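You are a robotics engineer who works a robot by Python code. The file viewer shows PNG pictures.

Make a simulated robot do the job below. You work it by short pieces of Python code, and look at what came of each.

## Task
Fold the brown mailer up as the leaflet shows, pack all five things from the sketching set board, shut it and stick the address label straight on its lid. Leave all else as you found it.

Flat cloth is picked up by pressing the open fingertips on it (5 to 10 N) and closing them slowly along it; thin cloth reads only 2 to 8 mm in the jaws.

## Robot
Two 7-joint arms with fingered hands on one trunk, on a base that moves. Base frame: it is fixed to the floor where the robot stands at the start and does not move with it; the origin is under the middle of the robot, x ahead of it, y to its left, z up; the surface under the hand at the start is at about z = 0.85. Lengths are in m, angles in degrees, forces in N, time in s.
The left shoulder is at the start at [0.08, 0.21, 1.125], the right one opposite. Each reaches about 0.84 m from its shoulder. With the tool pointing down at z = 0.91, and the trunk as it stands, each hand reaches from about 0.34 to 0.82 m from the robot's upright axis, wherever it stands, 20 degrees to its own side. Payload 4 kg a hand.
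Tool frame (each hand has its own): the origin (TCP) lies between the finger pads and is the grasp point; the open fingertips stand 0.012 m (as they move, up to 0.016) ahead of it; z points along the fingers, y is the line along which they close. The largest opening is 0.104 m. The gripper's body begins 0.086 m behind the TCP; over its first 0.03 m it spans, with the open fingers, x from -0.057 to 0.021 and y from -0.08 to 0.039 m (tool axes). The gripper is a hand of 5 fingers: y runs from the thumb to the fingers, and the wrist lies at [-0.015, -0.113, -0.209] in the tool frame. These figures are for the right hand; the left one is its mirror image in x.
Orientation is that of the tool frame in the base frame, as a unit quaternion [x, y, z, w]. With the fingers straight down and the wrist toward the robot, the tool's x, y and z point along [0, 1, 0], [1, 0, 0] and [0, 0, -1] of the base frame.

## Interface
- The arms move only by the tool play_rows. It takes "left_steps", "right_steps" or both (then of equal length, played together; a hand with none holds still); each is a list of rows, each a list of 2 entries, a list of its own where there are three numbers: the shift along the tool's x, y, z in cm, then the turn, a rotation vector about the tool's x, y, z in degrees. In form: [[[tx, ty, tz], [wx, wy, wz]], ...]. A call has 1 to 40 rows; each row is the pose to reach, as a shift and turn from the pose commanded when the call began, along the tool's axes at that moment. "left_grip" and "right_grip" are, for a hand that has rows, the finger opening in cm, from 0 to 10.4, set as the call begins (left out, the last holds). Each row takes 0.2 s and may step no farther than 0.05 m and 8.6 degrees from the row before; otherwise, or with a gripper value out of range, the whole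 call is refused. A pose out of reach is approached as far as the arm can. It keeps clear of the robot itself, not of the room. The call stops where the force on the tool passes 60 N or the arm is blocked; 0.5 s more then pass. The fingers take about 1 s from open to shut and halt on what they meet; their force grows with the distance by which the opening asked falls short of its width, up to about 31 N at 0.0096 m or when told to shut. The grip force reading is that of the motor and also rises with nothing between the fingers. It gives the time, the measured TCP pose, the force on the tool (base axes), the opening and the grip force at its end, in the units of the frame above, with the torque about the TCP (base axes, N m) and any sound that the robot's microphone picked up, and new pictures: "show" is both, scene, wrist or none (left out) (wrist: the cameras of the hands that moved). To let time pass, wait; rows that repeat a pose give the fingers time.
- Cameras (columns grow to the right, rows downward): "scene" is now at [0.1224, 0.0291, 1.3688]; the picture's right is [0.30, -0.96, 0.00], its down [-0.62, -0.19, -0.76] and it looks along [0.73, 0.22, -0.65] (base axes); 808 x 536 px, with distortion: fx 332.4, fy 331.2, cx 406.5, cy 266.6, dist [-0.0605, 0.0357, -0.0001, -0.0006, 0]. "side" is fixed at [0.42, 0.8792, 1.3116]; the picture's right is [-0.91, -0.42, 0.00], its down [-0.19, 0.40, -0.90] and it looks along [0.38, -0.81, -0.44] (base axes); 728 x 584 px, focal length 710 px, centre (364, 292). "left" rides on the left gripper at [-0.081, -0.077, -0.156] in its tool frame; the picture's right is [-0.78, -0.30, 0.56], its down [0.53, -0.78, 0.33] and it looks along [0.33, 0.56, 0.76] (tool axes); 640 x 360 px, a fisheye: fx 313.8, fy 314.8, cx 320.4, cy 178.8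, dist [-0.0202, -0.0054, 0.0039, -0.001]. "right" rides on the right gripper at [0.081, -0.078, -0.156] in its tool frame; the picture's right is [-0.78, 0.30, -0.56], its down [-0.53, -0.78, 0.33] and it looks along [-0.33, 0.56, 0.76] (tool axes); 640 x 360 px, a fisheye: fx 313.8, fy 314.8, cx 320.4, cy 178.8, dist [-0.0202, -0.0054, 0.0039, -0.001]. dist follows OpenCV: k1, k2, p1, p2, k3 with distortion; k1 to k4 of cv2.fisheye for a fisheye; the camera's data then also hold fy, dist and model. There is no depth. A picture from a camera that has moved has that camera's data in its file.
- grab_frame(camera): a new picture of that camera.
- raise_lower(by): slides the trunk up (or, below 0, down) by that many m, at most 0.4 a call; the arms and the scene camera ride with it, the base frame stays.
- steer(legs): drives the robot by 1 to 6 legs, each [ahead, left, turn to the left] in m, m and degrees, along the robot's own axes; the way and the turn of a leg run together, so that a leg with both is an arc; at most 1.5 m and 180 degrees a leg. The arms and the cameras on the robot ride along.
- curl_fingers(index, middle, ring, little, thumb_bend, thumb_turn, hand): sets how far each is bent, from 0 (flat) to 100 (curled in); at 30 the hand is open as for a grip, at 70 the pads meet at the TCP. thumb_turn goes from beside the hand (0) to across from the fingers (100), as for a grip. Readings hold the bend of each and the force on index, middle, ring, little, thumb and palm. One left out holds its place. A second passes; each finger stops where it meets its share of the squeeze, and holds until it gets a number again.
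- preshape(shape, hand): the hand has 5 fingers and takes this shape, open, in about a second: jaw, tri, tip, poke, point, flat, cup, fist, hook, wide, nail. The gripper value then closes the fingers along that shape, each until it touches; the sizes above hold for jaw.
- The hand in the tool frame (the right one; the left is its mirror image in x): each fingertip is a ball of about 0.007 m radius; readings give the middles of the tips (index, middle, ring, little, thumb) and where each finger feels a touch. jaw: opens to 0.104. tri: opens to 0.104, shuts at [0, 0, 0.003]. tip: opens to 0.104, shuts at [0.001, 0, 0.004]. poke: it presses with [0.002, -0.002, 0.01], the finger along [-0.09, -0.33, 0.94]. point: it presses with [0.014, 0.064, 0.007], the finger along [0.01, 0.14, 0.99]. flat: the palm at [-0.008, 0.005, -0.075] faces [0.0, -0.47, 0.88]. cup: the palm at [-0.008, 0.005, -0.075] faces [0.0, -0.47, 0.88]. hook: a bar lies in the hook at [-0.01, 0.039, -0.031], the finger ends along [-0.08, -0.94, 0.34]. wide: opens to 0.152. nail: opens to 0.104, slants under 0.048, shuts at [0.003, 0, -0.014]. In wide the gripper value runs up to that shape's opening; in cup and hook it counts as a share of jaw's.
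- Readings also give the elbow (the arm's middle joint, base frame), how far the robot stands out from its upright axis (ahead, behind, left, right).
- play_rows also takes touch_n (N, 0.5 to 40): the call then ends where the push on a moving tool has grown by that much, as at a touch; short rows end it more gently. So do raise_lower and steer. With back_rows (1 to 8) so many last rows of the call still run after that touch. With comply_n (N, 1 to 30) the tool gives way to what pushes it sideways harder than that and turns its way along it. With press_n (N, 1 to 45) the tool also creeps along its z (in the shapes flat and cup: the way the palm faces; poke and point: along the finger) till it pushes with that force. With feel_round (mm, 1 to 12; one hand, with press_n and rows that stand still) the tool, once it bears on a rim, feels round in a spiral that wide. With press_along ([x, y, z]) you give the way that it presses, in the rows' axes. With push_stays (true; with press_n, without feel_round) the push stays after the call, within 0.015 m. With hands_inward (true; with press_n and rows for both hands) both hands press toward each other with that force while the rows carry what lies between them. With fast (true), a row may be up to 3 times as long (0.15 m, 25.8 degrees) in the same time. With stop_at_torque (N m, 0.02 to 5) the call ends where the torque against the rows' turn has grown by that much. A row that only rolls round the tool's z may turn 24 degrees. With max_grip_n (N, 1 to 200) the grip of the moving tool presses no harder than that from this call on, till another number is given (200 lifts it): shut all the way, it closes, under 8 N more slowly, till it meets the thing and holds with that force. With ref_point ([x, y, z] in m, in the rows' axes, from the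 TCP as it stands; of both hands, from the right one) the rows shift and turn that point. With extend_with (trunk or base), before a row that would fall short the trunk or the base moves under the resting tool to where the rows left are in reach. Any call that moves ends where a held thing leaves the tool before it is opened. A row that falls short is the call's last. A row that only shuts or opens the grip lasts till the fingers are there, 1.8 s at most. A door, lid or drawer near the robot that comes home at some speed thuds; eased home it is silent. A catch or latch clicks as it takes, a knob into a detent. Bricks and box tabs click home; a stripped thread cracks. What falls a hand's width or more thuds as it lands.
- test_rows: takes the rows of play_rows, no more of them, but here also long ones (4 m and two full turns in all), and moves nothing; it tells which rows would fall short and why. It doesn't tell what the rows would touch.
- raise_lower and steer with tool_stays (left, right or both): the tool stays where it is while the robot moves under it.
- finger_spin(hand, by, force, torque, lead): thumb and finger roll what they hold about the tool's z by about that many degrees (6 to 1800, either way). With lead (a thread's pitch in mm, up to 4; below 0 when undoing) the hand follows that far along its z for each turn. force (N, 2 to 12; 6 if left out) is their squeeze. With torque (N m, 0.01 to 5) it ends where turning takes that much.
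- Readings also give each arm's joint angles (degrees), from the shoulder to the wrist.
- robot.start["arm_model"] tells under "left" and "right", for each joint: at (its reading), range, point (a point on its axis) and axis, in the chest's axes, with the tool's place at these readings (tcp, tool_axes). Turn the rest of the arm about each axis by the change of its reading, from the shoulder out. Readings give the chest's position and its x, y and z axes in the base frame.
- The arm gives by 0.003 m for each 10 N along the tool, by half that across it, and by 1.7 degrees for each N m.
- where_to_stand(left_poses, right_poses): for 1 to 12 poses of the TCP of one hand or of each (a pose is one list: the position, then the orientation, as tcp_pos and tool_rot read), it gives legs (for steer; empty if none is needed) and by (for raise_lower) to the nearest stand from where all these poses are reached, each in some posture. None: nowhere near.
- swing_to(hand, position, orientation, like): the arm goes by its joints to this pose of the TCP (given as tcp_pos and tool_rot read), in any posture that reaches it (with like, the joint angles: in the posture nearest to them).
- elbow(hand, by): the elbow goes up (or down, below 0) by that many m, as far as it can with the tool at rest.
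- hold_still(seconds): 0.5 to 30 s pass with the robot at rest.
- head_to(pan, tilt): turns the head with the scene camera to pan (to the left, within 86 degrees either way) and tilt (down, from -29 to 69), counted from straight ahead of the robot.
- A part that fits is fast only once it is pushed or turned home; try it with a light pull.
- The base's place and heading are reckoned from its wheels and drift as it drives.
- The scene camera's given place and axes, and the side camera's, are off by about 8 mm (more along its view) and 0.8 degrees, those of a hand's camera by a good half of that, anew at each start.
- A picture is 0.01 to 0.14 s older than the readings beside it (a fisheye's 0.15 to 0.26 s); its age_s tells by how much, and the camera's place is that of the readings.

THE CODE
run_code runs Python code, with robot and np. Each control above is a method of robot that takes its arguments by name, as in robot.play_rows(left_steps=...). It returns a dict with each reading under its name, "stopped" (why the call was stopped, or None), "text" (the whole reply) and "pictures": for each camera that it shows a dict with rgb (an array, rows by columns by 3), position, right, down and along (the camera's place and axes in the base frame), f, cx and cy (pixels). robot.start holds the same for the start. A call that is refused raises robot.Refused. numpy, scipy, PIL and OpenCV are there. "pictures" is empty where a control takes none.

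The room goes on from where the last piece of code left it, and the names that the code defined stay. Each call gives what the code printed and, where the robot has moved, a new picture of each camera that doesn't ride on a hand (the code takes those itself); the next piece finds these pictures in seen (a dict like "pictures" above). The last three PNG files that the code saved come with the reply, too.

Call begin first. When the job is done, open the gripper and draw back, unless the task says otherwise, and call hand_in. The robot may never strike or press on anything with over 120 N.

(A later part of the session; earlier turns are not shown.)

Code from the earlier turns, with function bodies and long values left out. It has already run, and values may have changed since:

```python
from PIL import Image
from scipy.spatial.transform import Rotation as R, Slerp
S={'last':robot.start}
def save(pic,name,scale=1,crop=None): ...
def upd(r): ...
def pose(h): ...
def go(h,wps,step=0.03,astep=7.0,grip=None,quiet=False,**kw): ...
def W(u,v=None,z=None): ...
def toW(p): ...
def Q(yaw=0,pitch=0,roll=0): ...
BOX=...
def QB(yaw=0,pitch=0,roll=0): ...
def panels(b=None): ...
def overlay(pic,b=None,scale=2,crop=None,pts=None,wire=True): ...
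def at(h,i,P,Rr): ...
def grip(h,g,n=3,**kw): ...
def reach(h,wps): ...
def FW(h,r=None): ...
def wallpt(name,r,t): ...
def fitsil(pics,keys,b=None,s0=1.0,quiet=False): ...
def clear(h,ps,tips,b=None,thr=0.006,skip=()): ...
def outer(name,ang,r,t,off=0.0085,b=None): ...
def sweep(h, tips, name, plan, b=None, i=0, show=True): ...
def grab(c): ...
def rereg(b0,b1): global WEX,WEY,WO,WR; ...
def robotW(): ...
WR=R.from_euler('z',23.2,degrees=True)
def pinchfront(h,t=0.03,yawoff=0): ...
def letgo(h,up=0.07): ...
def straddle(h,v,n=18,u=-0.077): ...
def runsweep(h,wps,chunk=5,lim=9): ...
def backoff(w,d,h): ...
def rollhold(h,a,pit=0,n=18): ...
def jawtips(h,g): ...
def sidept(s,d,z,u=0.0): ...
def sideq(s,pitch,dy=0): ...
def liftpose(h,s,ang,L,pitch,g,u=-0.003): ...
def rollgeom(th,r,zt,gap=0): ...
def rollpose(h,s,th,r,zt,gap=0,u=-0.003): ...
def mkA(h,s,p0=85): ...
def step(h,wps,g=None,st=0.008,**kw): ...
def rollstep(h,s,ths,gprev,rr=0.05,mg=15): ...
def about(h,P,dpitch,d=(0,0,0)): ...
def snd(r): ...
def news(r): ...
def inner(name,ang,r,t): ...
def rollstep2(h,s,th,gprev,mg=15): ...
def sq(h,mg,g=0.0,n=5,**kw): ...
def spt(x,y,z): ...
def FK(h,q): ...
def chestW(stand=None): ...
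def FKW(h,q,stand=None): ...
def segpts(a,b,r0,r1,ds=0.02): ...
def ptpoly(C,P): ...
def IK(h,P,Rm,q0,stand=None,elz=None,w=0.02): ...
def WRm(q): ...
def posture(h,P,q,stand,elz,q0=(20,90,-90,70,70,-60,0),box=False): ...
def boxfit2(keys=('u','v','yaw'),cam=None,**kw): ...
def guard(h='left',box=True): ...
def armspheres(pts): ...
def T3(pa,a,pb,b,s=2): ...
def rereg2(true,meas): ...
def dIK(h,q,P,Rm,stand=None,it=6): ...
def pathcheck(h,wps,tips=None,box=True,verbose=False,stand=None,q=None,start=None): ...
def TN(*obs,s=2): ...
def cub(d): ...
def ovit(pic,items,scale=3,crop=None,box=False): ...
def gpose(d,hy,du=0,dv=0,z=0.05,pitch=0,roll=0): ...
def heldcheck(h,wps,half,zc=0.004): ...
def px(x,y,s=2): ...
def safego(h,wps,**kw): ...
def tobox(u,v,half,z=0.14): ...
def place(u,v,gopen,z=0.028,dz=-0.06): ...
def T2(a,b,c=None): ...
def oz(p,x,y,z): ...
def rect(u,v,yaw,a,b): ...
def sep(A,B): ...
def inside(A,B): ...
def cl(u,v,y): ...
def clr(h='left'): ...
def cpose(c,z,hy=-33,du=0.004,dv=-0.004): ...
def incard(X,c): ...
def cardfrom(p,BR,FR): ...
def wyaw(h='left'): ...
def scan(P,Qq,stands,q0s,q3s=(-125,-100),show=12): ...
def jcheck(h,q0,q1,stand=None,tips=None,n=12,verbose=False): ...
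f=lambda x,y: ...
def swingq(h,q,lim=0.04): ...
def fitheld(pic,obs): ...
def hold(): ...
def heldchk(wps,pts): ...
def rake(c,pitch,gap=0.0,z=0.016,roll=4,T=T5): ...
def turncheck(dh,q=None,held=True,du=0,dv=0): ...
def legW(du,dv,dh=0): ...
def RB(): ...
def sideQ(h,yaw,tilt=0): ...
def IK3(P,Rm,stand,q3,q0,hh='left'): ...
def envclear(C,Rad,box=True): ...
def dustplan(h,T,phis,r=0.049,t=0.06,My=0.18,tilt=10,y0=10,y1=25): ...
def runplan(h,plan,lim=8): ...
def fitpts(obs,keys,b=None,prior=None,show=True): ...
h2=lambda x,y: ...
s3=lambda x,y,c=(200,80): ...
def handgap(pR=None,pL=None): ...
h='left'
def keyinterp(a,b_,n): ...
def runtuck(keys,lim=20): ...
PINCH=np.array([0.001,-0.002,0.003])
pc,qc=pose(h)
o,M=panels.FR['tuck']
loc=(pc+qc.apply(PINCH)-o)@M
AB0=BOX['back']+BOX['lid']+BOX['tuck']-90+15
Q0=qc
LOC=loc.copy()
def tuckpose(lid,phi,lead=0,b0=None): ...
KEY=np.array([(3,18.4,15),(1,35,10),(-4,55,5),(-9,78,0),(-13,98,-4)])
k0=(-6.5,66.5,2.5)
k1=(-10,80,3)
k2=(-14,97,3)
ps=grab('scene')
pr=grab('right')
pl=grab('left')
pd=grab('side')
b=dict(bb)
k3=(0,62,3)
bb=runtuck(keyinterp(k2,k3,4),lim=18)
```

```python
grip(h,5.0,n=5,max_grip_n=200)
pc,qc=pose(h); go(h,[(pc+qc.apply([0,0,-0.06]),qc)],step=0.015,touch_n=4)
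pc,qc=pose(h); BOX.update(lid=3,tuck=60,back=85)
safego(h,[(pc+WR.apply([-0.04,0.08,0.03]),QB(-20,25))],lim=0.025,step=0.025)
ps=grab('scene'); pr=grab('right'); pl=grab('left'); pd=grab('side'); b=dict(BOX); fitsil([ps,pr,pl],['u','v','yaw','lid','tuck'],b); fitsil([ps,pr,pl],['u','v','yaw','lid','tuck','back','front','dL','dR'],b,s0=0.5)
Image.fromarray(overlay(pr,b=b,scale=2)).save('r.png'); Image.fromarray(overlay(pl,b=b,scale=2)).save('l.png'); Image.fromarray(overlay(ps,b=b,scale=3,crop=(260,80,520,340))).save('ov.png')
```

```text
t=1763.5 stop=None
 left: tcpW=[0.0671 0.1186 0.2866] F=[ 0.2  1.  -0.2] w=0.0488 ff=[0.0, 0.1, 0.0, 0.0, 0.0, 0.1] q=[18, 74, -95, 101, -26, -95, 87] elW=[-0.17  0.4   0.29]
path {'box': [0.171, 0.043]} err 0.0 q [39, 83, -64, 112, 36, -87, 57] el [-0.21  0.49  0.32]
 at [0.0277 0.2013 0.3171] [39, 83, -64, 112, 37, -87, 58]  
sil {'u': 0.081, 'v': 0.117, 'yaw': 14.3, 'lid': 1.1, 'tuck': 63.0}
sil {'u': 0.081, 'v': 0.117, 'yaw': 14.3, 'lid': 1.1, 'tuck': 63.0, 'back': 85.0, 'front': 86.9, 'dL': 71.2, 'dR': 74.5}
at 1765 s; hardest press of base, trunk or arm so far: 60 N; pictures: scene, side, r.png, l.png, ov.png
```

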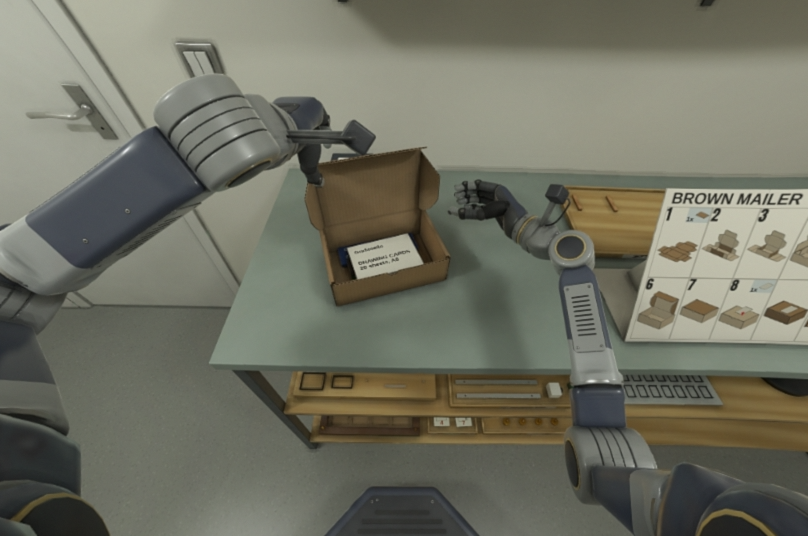

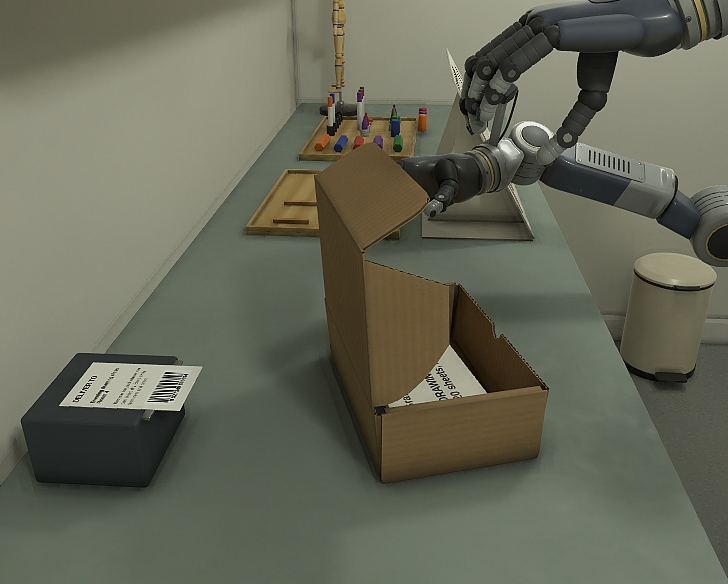

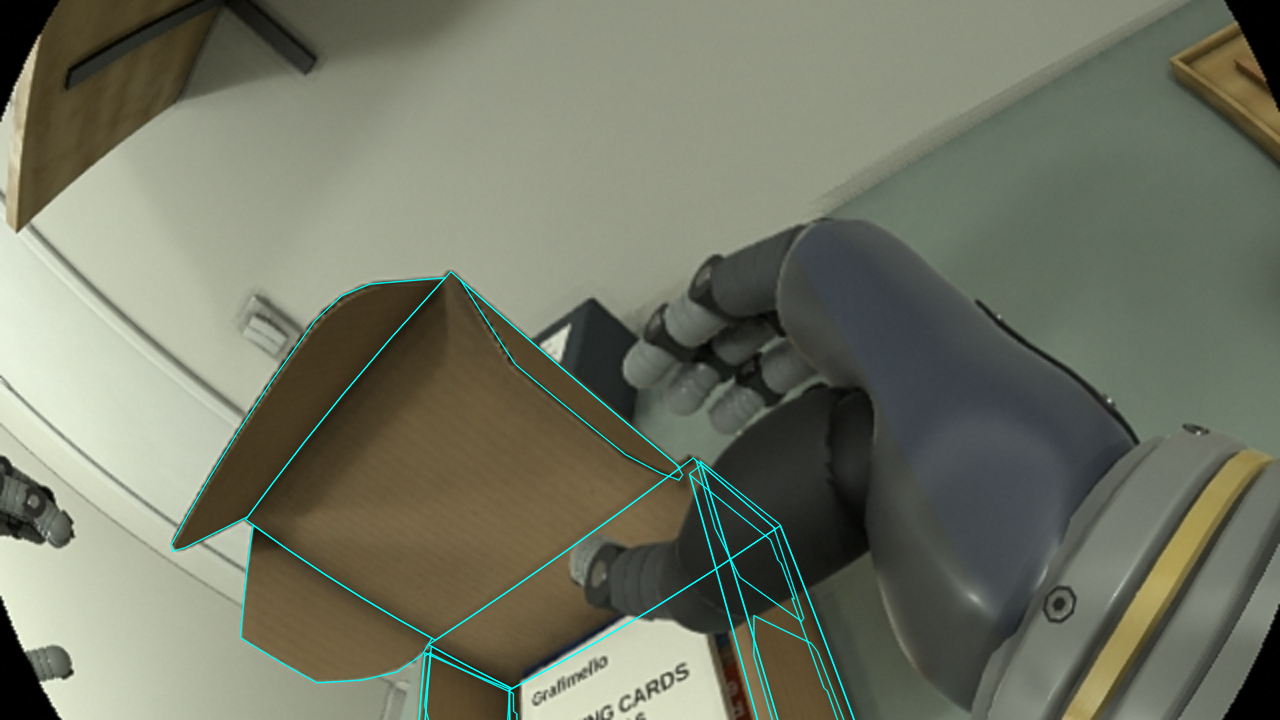

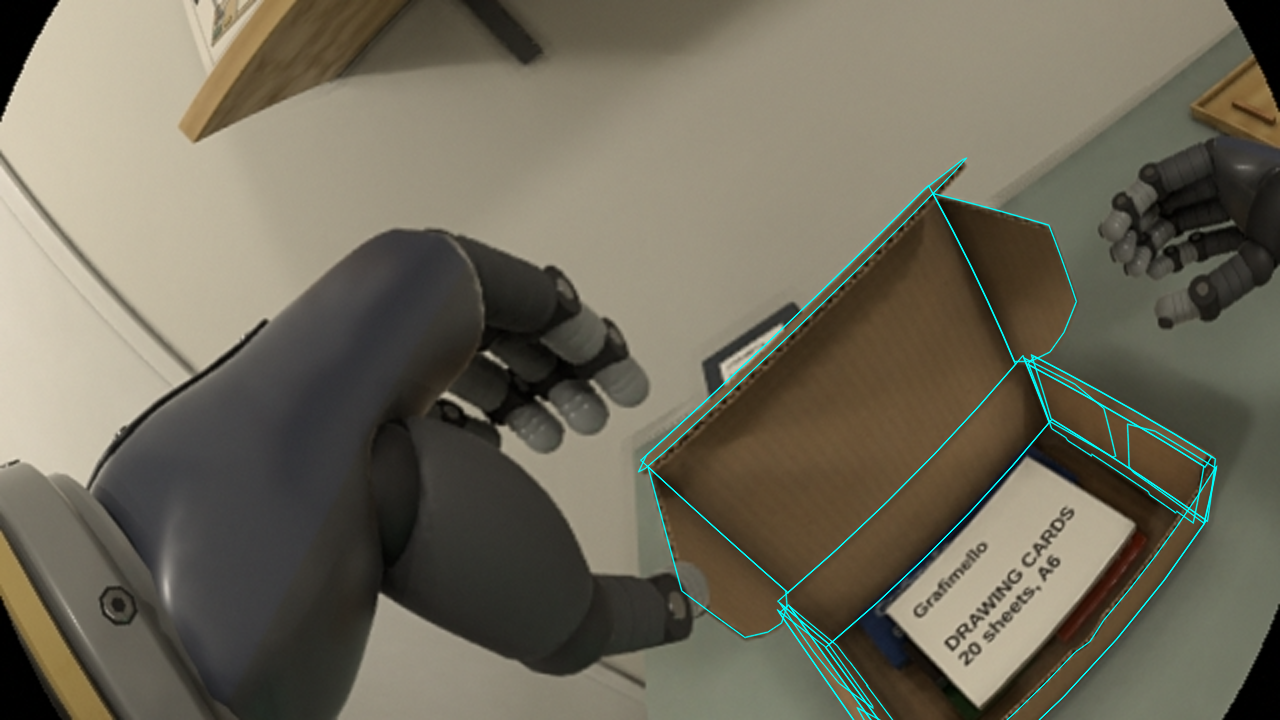

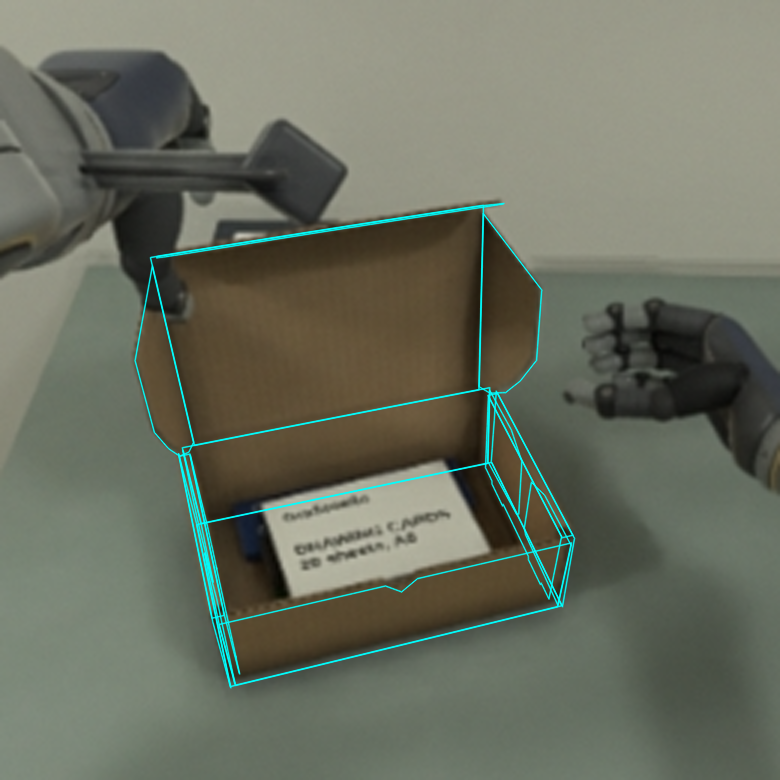

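```python
BOX.update(b)
TL8=np.array([[-0.0065,0.0475,0.0035],[0.011,0.0475,0.004],[0.028,0.049,0.0],[0.0425,0.048,-0.016],[0,-0.048,0.0025]])
def lidpose(lam,r=0.132,pitch=-5,t=0.0,off=0.0085,T=TL8,b0=None,tuck=None):
    bb=dict(b0 or BOX); 
    if tuck is not None: bb['tuck']=tuck
    P,bb=outer('lid',lam+90-bb['back'],r,t,off=off,b=bb)
    return at('left',(T[0]+T[1])/2,P,QB(0,pitch)),bb
lams=[-4,5,15,25,35,45,55,65]
for lam in lams:
    w,bb=lidpose(lam); print(lam,np.round(toW(w[0]),3),clear('left',w,TL8,bb,thr=0.015),handgap(pL=w))
w0=lidpose(-4,off=0.02)[0]; wa=(w0[0]+[0,0,0.085],w0[1])
m,q,e=pathcheck('left',[wa,w0],tips=TL8)
m,q,e=pathcheck('left',[lidpose(l)[0] for l in lams],tips=TL8,box=False,q=q,start=w0); print(reach(h,[wa,w0]+[lidpose(l)[0] for l in lams]))
```

```text
-4 [0.137 0.129 0.218] ['lid/little3:-1', 'tuck/little3:-1'] (0.136, 'thumb3', 'thumb3')
5 [0.117 0.124 0.219] ['lid/middle3:-0', 'tuck/thumb2:-1'] (0.128, 'thumb3', 'thumb3')
15 [0.095 0.118 0.216] ['lid/middle3:-0', 'tuck/thumb2:-4'] (0.123, 'thumb3', 'thumb3')
25 [0.073 0.113 0.21 ] ['lid/middle3:-0', 'tuck/thumb3:-4'] (0.119, 'thumb3', 'thumb3')
35 [0.053 0.108 0.2  ] ['lid/middle3:-0', 'tuck/thumb3:-2'] (0.118, 'index3', 'thumb3')
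45 [0.035 0.103 0.186] ['lid/middle3:-0', 'tuck/thumb3:13'] (0.112, 'index3', 'thumb3')
55 [0.02  0.099 0.169] ['lid/middle3:-0'] (0.11, 'index2', 'thumb3')
65 [0.008 0.096 0.15 ] ['lid/middle3:-0'] (0.103, 'cam', 'cam')
path {'box': [0.068, -0.008]} err 0.0 q [5, 88, -67, 48, 46, -87, 54] el [-0.14  0.33  0.35]
path {} err 0.0 q [11, 75, -73, 84, 40, -100, 79] el [-0.16  0.37  0.29]
True
at 1765 s; hardest press of base, trunk or arm so far: 60 N; pictures: scene, side
```

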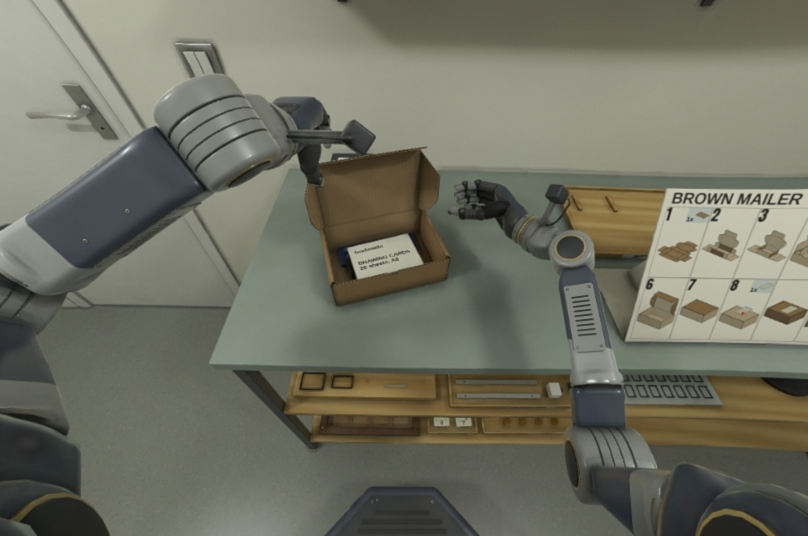

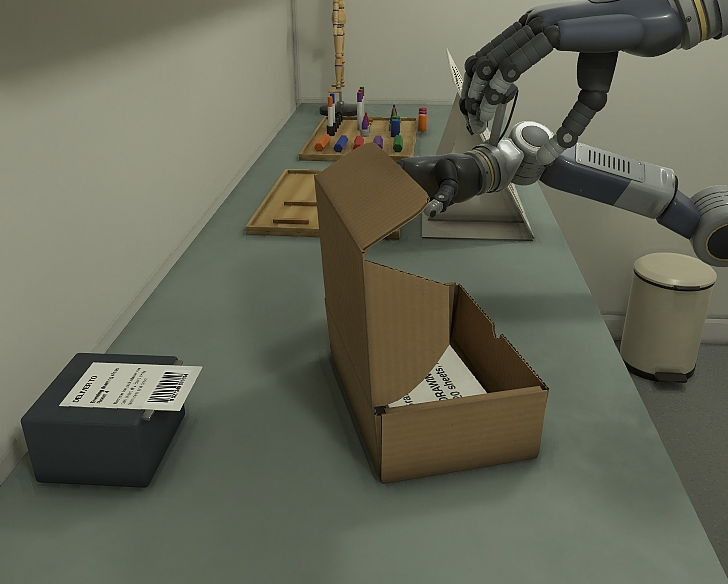

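```python
grip(h,10.4,n=4); T10=np.array(S['last']['left_fingertips']); print(T10)
LP=lambda lam,**k: lidpose(lam,**{'T':T10,'pitch':-8,'r':0.135,**k})
for lam in lams:
    w,bb=LP(lam); print(lam,clear('left',w,T10,bb,thr=0.015))
w0=LP(-4,off=0.022)[0]; wa=(w0[0]+[0,0,0.10],w0[1]); pc,qc=pose(h)
safego(h,[(pc+[0,0,0.02],QB(-10,10)),wa],lim=0.02,step=0.025)
print(clear('left',w0,T10,BOX,thr=0.015))
go(h,[w0],step=0.015,touch_n=3)
ok=runplan(h,[LP(l) for l in (-2,4,10,14,18,22,26)],lim=5)
ps=grab('scene'); pr=grab('right'); pl=grab('left'); pd=grab('side')
save(ps,'sc.png',4,(290,140,470,320)); save(pd,'sd.png',3,(300,180,580,500)); save(pl,'l.png',2)
```

```text
[[-0.0065  0.057   0.0027]
 [ 0.0111  0.0598  0.0042]
 [ 0.0268  0.0601 -0.0002]
 [ 0.0424  0.056  -0.018 ]
 [ 0.0007 -0.0599  0.0012]]
-4 ['lid/index2:-5', 'tuck/ring2:-5']
5 ['lid/index2:-2', 'tuck/index2:-2']
15 ['lid/index3:-1', 'tuck/index2:1']
25 ['lid/index3:-1', 'tuck/index2:4']
35 ['lid/index3:-1', 'tuck/index2:7']
45 ['lid/index3:-0', 'tuck/index3:9']
55 ['lid/middle3:-0', 'tuck/index3:11']
65 ['lid/middle3:-0', 'tuck/index3:12']
path {'box': [0.176, 0.06]} err 0.0 q [0, 101, -63, 35, 52, -95, 46] el [-0.15  0.31  0.42]
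 at [0.1389 0.1277 0.3244] [-1, 101, -62, 37, 50, -96, 47]  
['lid/index2:8', 'tuck/thumb1:4']
t=1778.3 stop=None
 left: tcpW=[0.1407 0.1292 0.2234] F=[-0.2  0.3  0.2] w=0.0967 ff=[0.1, 0.0, 0.1, 0.0, 0.1, 0.1] q=[4, 90, -67, 46, 50, -90, 53] elW=[-0.14  0.33  0.36]
{'lid': 3, 'dL': 71, 'dR': 74, 'tuck': 63} F [ 0.5 -0.1 -0.1] [0.3, 0.1, 0.1, 0.0, 0.0, 0.0] other [-0.06  0.04  0.07]  
{'lid': 9, 'dL': 71, 'dR': 74, 'tuck': 63} F [ 0.5 -0.   0.3] [0.6, 0.0, 0.0, 0.0, 0.0, 0.1] other [-0.15  0.04  0.04]  
{'lid': 15, 'dL': 71, 'dR': 74, 'tuck': 63} F [ 1.   0.2 -0.3] [1.1, 0.1, 0.0, 0.0, 0.0, 0.0] other [ 0.08  0.26 -0.09]  
{'lid': 19, 'dL': 71, 'dR': 74, 'tuck': 63} F [1.5 0.2 1.1] [1.3, 0.0, 0.0, 0.0, 0.0, 0.0] other [ 0.23 -0.03  0.36]  
{'lid': 23, 'dL': 71, 'dR': 74, 'tuck': 63} F [0.9 0.1 0.4] [1.0, 0.0, 0.0, 0.0, 0.0, 0.1] other [0.06 0.33 0.04]  
{'lid': 27, 'dL': 71, 'dR': 74, 'tuck': 63} F [1.9 0.6 1.1] [1.7, 0.1, 0.2, 0.1, 0.0, 0.1] other [-0.81 -0.68 -0.44]  
{'lid': 31, 'dL': 71, 'dR': 74, 'tuck': 63} F [1.4 0.5 0.6] [2.5, 0.0, 0.0, 0.0, 0.7, 0.1] other [-0.54 -0.42  0.04]
at 1793 s; hardest press of base, trunk or arm so far: 60 N; pictures: scene, side, sc.png, sd.png, l.png
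```

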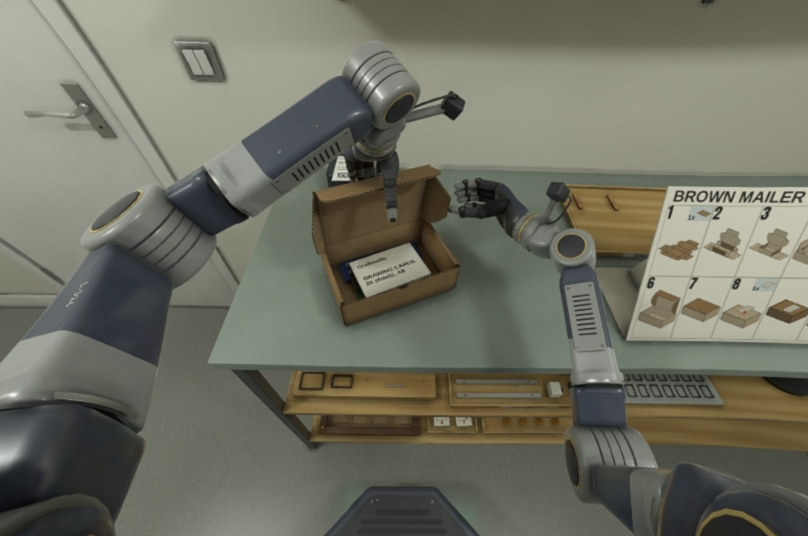

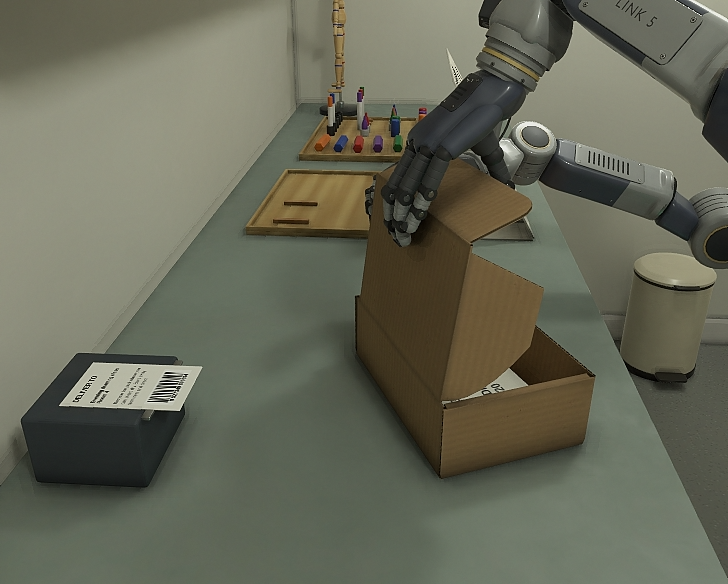

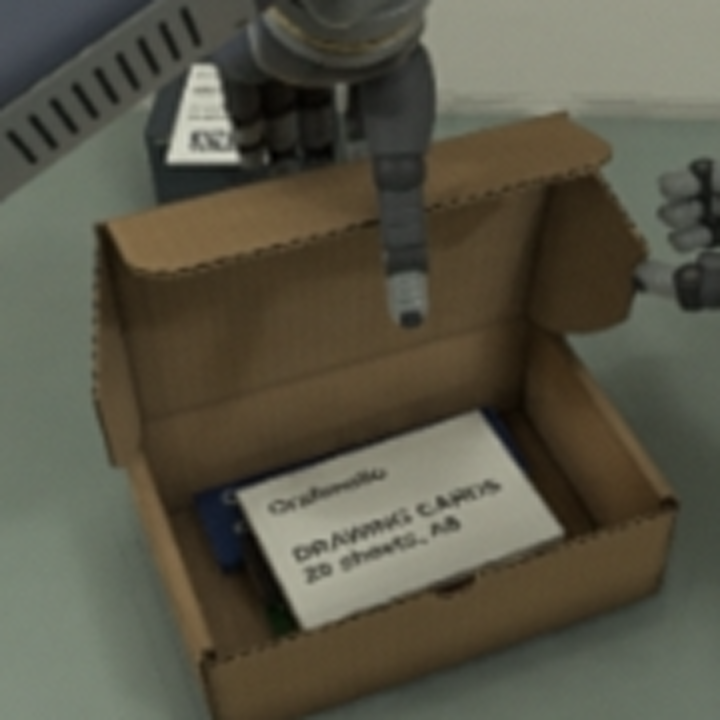

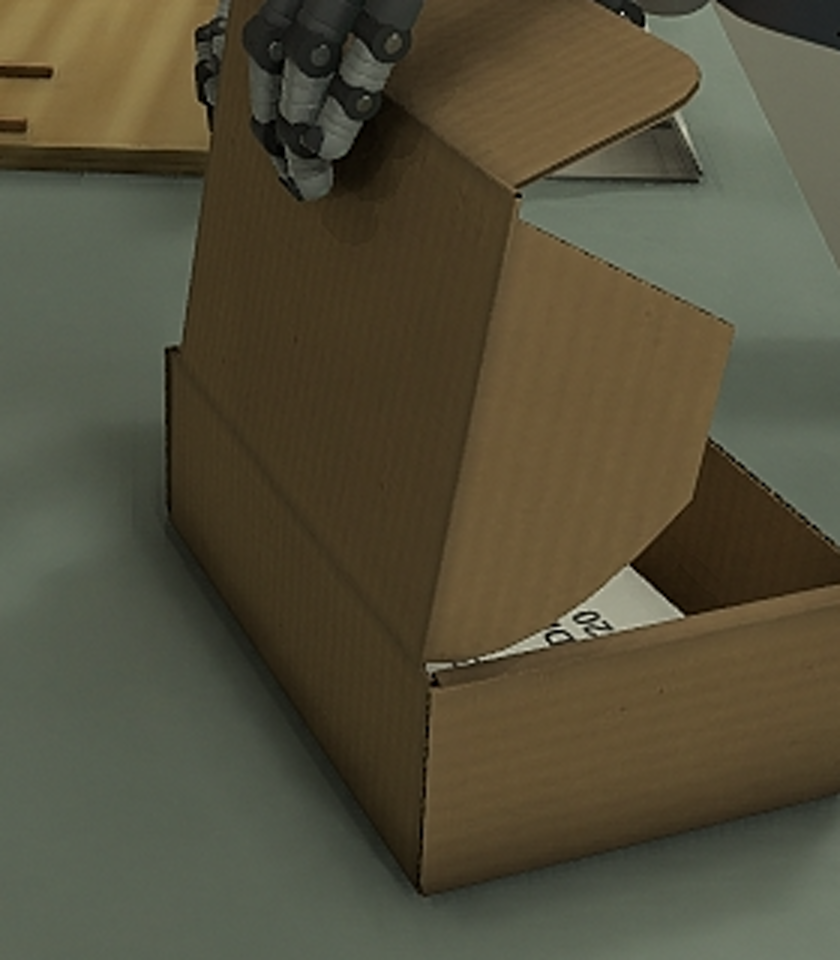

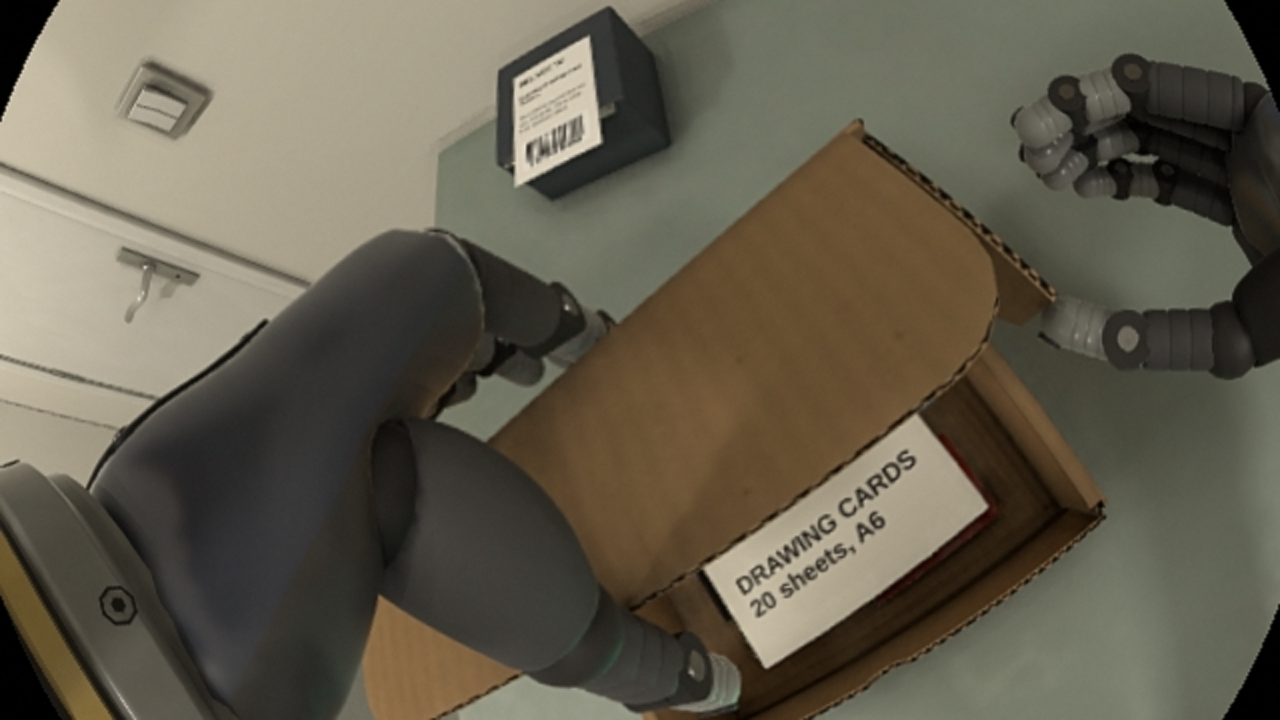

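```python
b=dict(BOX); b.update(u=0.04,v=0.10,yaw=20,lid=10,back=90); fitsil([ps,pr,pl],['u','v','yaw','lid','tuck'],b); fitsil([ps,pr,pl],['u','v','yaw','lid','tuck','back','front','dL','dR','pitch'],b,s0=0.5)
Image.fromarray(overlay(pr,b=b,scale=2)).save('r.png'); Image.fromarray(overlay(pd,b=b,scale=2,crop=(300,100,728,520))).save('sd.png'); Image.fromarray(overlay(ps,b=b,scale=3,crop=(260,80,520,340))).save('ov.png')
p_,q_=pose('right'); go('right',[(p_+WR.apply([-0.01,-0.04,0]),q_)],step=0.015); clr('right')
r=upd(robot.hold_still(seconds=1.5)); print(FW('left'),FW('right'),r['left_finger forces'],r.get('left_touch'))
```

```text
sil {'u': 0.041, 'v': 0.105, 'yaw': 20.6, 'lid': 10.0, 'tuck': 64.5}
sil {'u': 0.041, 'v': 0.105, 'yaw': 20.2, 'lid': 10.0, 'tuck': 64.1, 'back': 90.0, 'front': 88.4, 'dL': 72.0, 'dR': 74.9, 'pitch': 0.0}
t=1796.0 stop=None
 right: tcpW=[ 0.0951 -0.0755  0.1763] F=[ 0.6  0.1 -0.4] w=0.0497 ff=[0.1, 0.1, 0.0, 0.1, 0.0, 0.0] q=[28, 29, -20, 80, 74, -50, 23] elW=[-0.36 -0.18  0.1 ]
arm clear {} [28, 29, -20, 80, 74, -50, 23]
[0.62 0.05 0.27] [ 0.07 -0.24 -0.05] [0.8, 0.0, 0.0, 0.0, 0.0, 0.0] [[-0.0081, 0.04, -0.0247], None, None, None, None]
at 1798 s; hardest press of base, trunk or arm so far: 60 N; pictures: scene, side, r.png, sd.png, ov.png
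```

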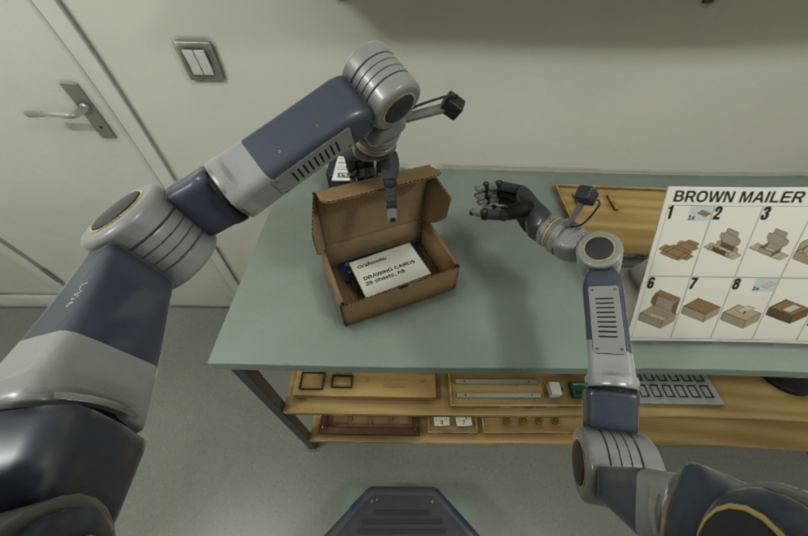

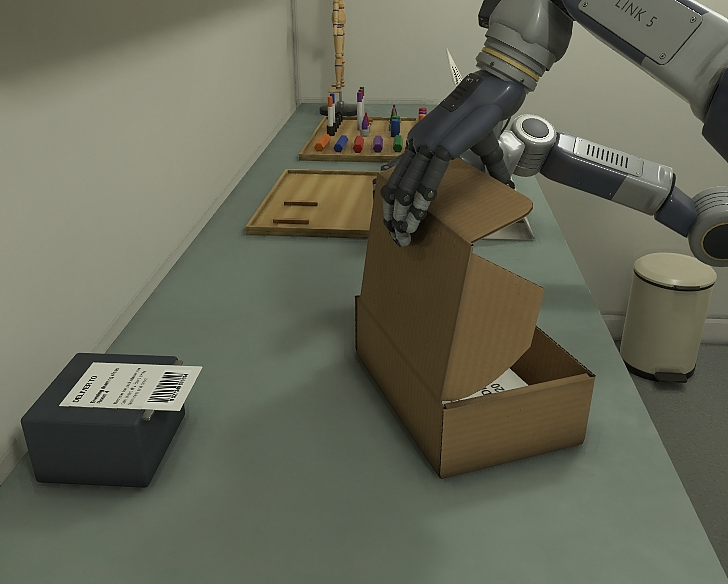

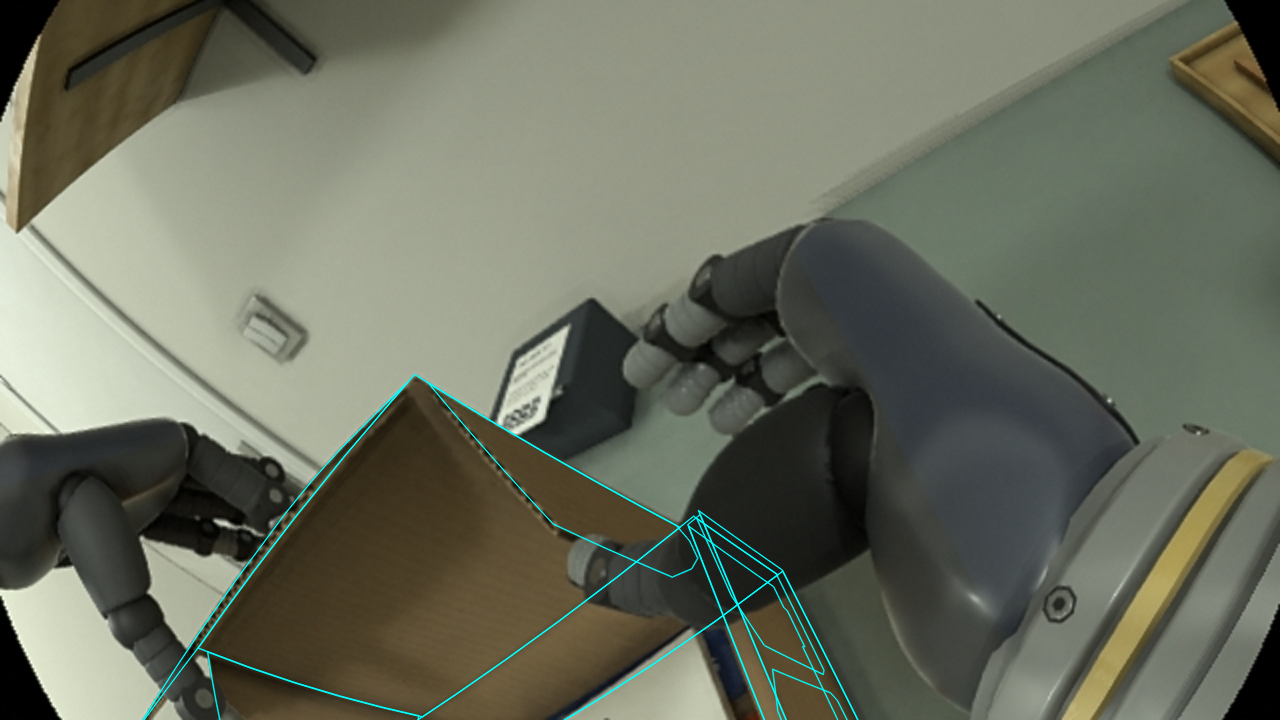

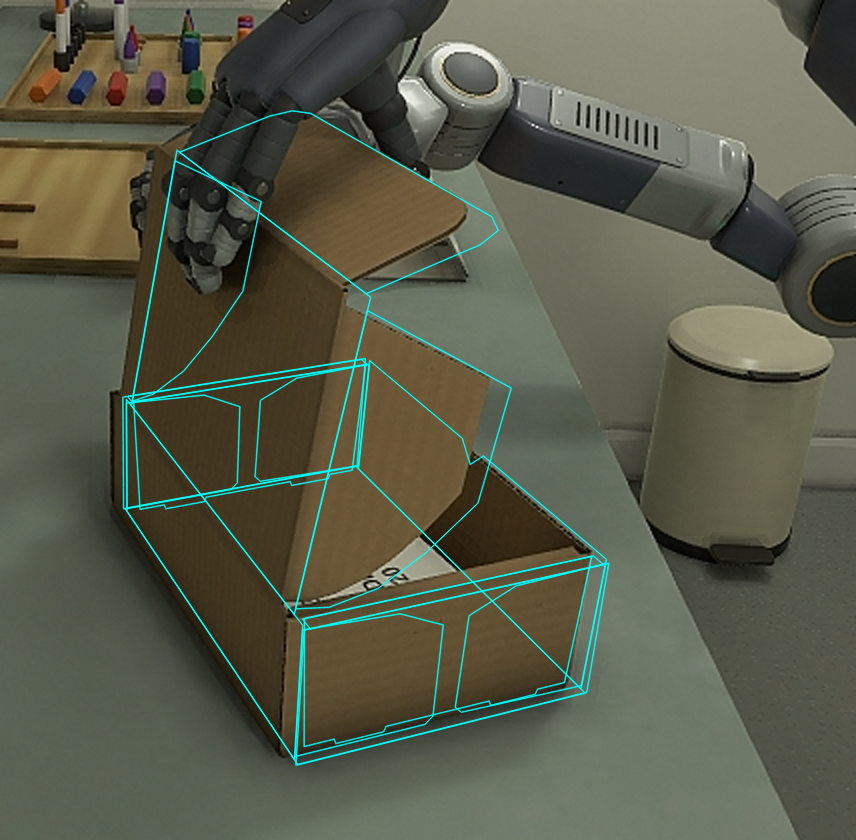

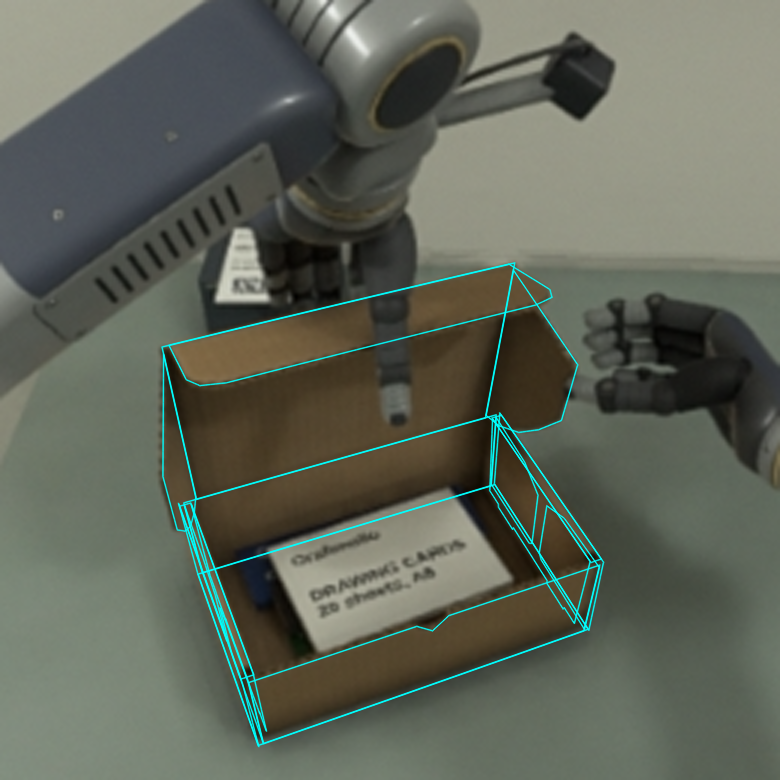

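```python
BOX.update(b); h='left'
pc,qc=pose(h); d=RB().apply([1,0,0])
go(h,[(pc+0.035*d+[0,0,0.003],qc)],step=0.008); pc,qc=pose(h)
BOX['lid']=2
print(clear(h,pose(h),S['last']['left_fingertips'],BOX,thr=0.02))
go(h,[(pc+[0,0,0.10],qc)],step=0.02,touch_n=3)
pc,qc=pose(h); Pg=wallpt('front',0.055,0.0); qg=QB(-9,0)
safego(h,[(np.array([Pg[0],Pg[1],pc[2]])+0.0*d,QB(-9,10))],lim=0.02,step=0.025)
ps=grab('scene'); pr=grab('right'); pl=grab('left'); pd=grab('side'); b=dict(BOX); fitsil([ps,pr,pl],['u','v','yaw','lid','tuck'],b)
Image.fromarray(overlay(pl,b=b,scale=2)).save('l.png')
```

```text
t=1801.3 stop=None
 left: tcpW=[0.0954 0.1226 0.2185] F=[ 0.3 -0.   0.3] w=0.0944 ff=[0.1, 0.0, 0.1, 0.1, 0.8, 0.1] q=[9, 86, -66, 62, 48, -96, 61] elW=[-0.15  0.36  0.34]
['tuck/thumb2:-10']
t=1805.9 stop=None
 left: tcpW=[0.093  0.1223 0.3177] F=[ 0.3 -0.8 -0.6] w=0.0981 ff=[0.0, 0.0, 0.0, 0.0, 0.1, 0.0] q=[5, 98, -62, 54, 52, -103, 56] elW=[-0.15  0.33  0.4 ]
path {'box': [0.176, 0.049]} err 0.0 q [7, 98, -69, 94, 49, -114, 84] el [-0.15  0.34  0.4 ]
 at [-0.0355  0.0776  0.3178] [9, 106, -76, 94, 59, -108, 91]  
sil {'u': 0.0435, 'v': 0.1075, 'yaw': 20.6, 'lid': -0.2, 'tuck': 61.1}
at 1808 s; hardest press of base, trunk or arm so far: 60 N; pictures: scene, side, l.png
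```

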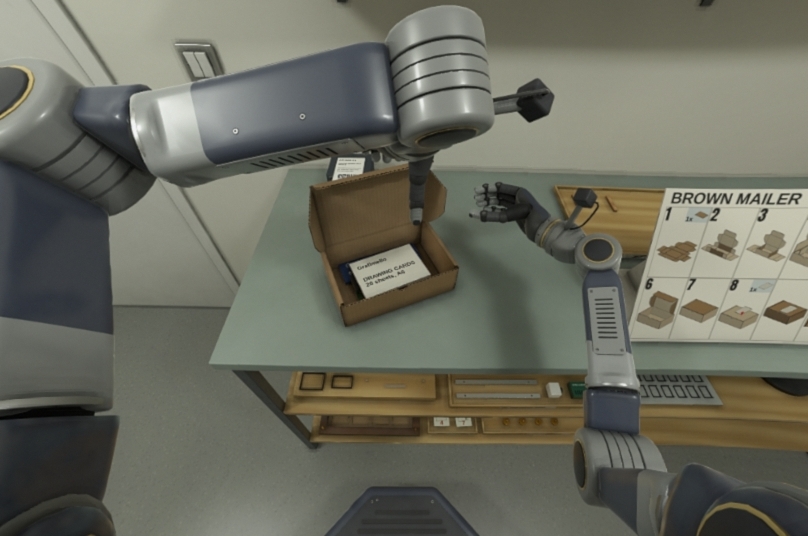

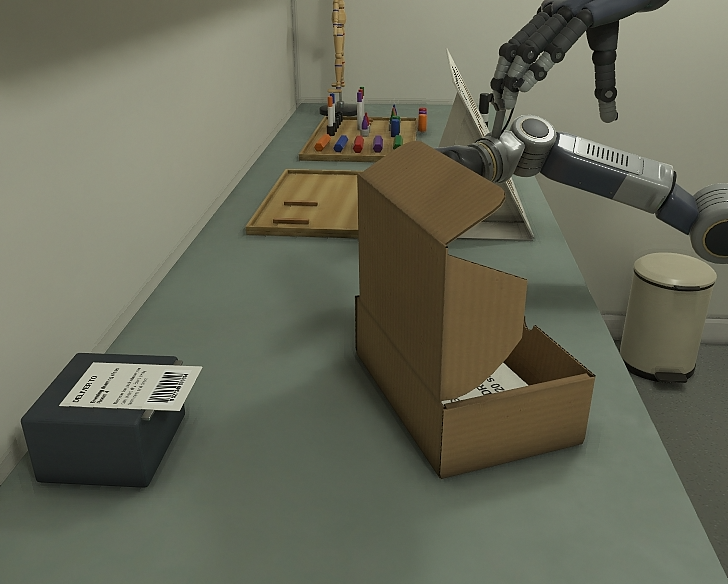

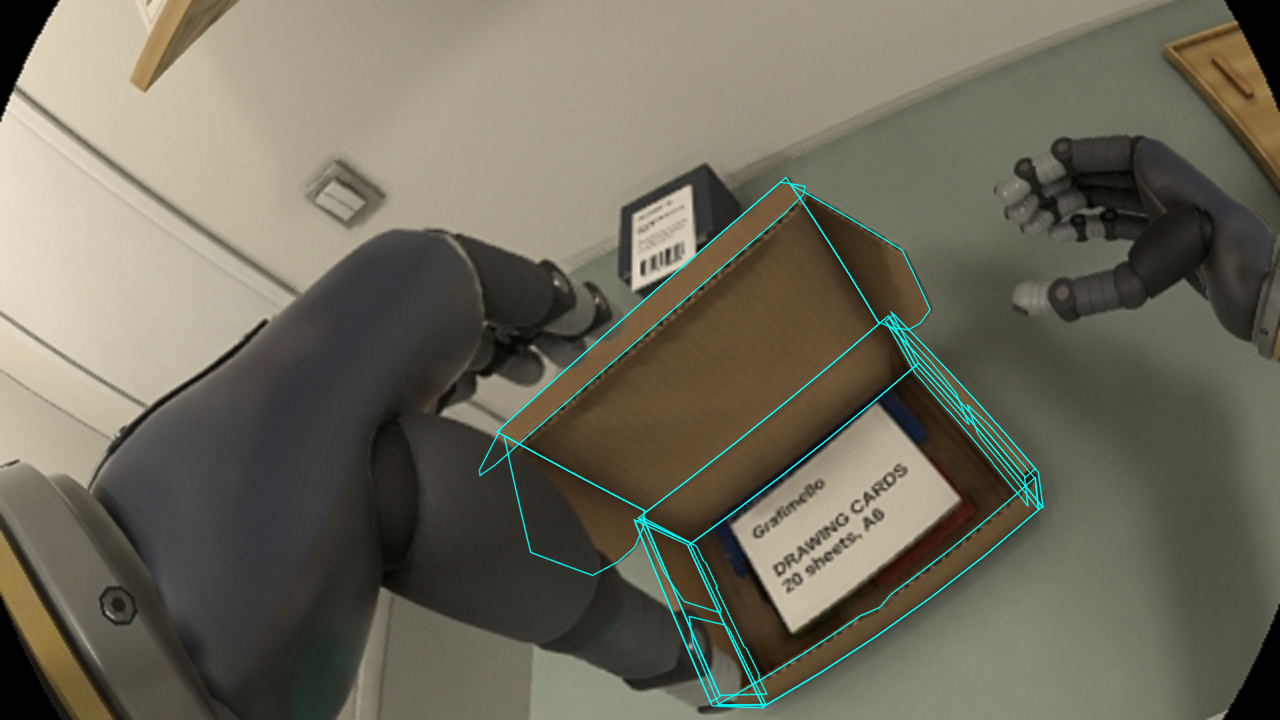

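```python
BOX.update(b)
TR0=np.array([[0.006,0.007,0.004],[-0.011,0.007,0.004],[-0.027,0.008,0],[-0.042,0.01,-0.012],[0,-0.008,0.003]])
BT=dict(BOX); BT.update(u=0.03,v=0.08,yaw=-8)
def stoppose(b0,z=0.045,t=0.0,pitch=48,off=0.0085,yawoff=0):
    P,bb=outer('front',b0['front'],z,t,off=off,b=b0); return at('right',(TR0[0]+TR0[1])/2,P,Q(b0['yaw']+yawoff,pitch))
def pushpose(b0,lam,phi,r=0.052,t=0.0,pitch=48,off=0.0085,yawoff=0):
    bb=dict(b0); bb['lid']=lam+90-bb['back']; P,bb=outer('tuck',phi,r,t,off=off,b=bb); return at('right',(TR0[0]+TR0[1])/2,P,Q(b0['yaw']+yawoff,pitch)),bb
ws=stoppose(BT); wsb=(W(-0.13,-0.10,0.16),Q(10,40)); p_,q_=pose('right')
m,q,e=pathcheck('right',[(p_+WR.apply([-0.08,-0.03,0.02]),q_),wsb],verbose=True)
m,q2,e=pathcheck('right',[(ws[0]+WR.apply([-0.04,0,0.02]),ws[1]),ws,pushpose(BT,60,63)[0],pushpose(BT,64,100)[0]],box=False,q=q,start=wsb,tips=TR0,verbose=True)
```

```text
[ 0.08  -0.081  0.18 ] [ 31  27 -21  82  74 -52  23] [-0.37 -0.19  0.09] {}
[ 0.064 -0.087  0.184] [ 33  25 -21  85  74 -54  24] [-0.38 -0.18  0.09] {}
[ 0.048 -0.093  0.188] [ 35  23 -20  89  73 -56  25] [-0.39 -0.18  0.09] {}
[ 0.032 -0.099  0.192] [ 37  21 -20  92  73 -59  26] [-0.4  -0.18  0.08] {}
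[ 0.016 -0.105  0.196] [ 39  19 -19  95  73 -62  26] [-0.41 -0.17  0.08] {}
[ 0.008 -0.105  0.194] [ 39  18 -20  98  70 -62  24] [-0.42 -0.17  0.08] {}
[-0.001 -0.105  0.192] [ 40  17 -20 101  68 -63  21] [-0.42 -0.17  0.08] {}
[-0.009 -0.104  0.19 ] [ 41  15 -20 104  65 -64  19] [-0.43 -0.16  0.08] {}
[-0.018 -0.104  0.188] [ 42  14 -21 107  63 -65  16] [-0.43 -0.16  0.07] {}
[-0.027 -0.104  0.186] [ 42  12 -21 110  61 -65  13] [-0.44 -0.15  0.07] {}
[-0.035 -0.103  0.184] [ 43  10 -21 112  58 -66  10] [-0.45 -0.15  0.07] {}
[-0.044 -0.103  0.181] [ 43   8 -21 115  56 -66   7] [-0.45 -0.14  0.07] {}
[-0.052 -0.103  0.179] [ 44   6 -22 118  54 -66   3] [-0.46 -0.13  0.07] {}
[-0.061 -0.103  0.177] [ 44   4 -22 121  52 -66  -1] [-0.47 -0.12  0.07] {}
[-0.07  -0.102  0.175] [ 44   1 -22 123  49 -66  -5] [-0.48 -0.11  0.07] {}
[-0.078 -0.102  0.173] [ 44  -1 -22 126  47 -65  -9] [-0.49 -0.1   0.07] {}
[-0.087 -0.102  0.171] [ 44  -4 -22 128  45 -65 -14] [-0.5  -0.09  0.07] {}
[-0.096 -0.101  0.169] [ 44  -8 -22 131  44 -63 -20] [-0.51 -0.08  0.08] {}
[-0.104 -0.101  0.166] [ 43 -12 -22 133  42 -62 -25] [-0.53 -0.06  0.08] {}
[-0.113 -0.101  0.164] [ 43 -16 -21 135  41 -60 -32] [-0.54 -0.05  0.09] {}
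[-0.121 -0.1    0.162] [ 42 -20 -20 137  41 -57 -38] [-0.56 -0.03  0.09] {}
[-0.13 -0.1   0.16] [ 40 -25 -19 138  41 -53 -46] [-0.58 -0.02  0.11] {}
path {'leaf': [0.088, 0.09], 'box': [0.167, 0.071]} err 0.0 q [40, -25, -19, 138, 41, -53, -46] el [-0.58 -0.02  0.11]
[-0.128 -0.082  0.151] [ 39 -30 -24 137  36 -45 -46] [-0.6  -0.01  0.12] {}
[-0.126 -0.064  0.142] [ 38 -35 -29 136  31 -37 -47] [-0.61 -0.    0.13] {}
[-0.123 -0.047  0.134] [ 38 -39 -34 133  26 -29 -48] [-0.63  0.01  0.15] {}
[-0.121 -0.029  0.125] [ 39 -42 -39 130  22 -22 -48] [-0.63  0.02  0.16] {}
[-0.119 -0.011  0.116] [ 40 -45 -43 127  19 -15 -50] [-0.64  0.03  0.17] {}
[-0.117  0.007  0.107] [ 41 -48 -47 123  17  -9 -51] [-0.64  0.04  0.18] {}
[-0.115  0.025  0.099] [ 43 -49 -50 119  16  -2 -52] [-0.64  0.04  0.18] {}
[-0.113  0.043  0.09 ] [ 44 -51 -53 114  14   4 -53] [-0.64  0.05  0.19] {}
[-0.11   0.06   0.081] [ 46 -52 -56 109  14  10 -54] [-0.64  0.06  0.19] {}
[-0.108  0.078  0.072] [ 48 -52 -58 104  13  16 -55] [-0.63  0.07  0.19] {}
[-0.106  0.096  0.064] [ 51 -53 -61  98  12  22 -55] [-0.63  0.07  0.2 ] {}
[-0.093  0.096  0.057] [ 54 -51 -62  96  13  22 -55] [-0.61  0.07  0.19] {}
[-0.079  0.096  0.05 ] [ 57 -49 -64  93  13  21 -54] [-0.6   0.08  0.18] {}
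[-0.066  0.096  0.044] [ 60 -47 -66  91  13  21 -54] [-0.59  0.08  0.17] {}
[-0.069  0.096  0.062] [ 59 -50 -66  94  12  19 -56] [-0.59  0.09  0.18] {}
[-0.071  0.097  0.079] [ 59 -53 -66  97  11  17 -58] [-0.6   0.09  0.19] {}
[-0.074  0.097  0.097] [ 59 -56 -67 100  11  16 -59] [-0.6   0.1   0.21] {}
[-0.076  0.097  0.115] [ 59 -58 -67 103  10  14 -61] [-0.6   0.11  0.22] {}
[-0.079  0.098  0.133] [ 59 -61 -68 105   9  13 -63] [-0.61  0.11  0.23] {}
[-0.072  0.097  0.121] [ 60 -59 -68 103   9  13 -62] [-0.6   0.11  0.22] {}
[-0.065  0.096  0.109] [ 62 -57 -68 101  10  14 -61] [-0.59  0.11  0.21] {}
[-0.058  0.095  0.097] [ 63 -55 -69  99  11  14 -60] [-0.59  0.1   0.2 ] {}
path {'tab': [0.076, 0.075]} err 0.0 q [63, -55, -69, 99, 11, 14, -60] el [-0.59  0.1   0.2 ]
at 1808 s; hardest press of base, trunk or arm so far: 60 N; pictures: none, as the robot has not moved
```

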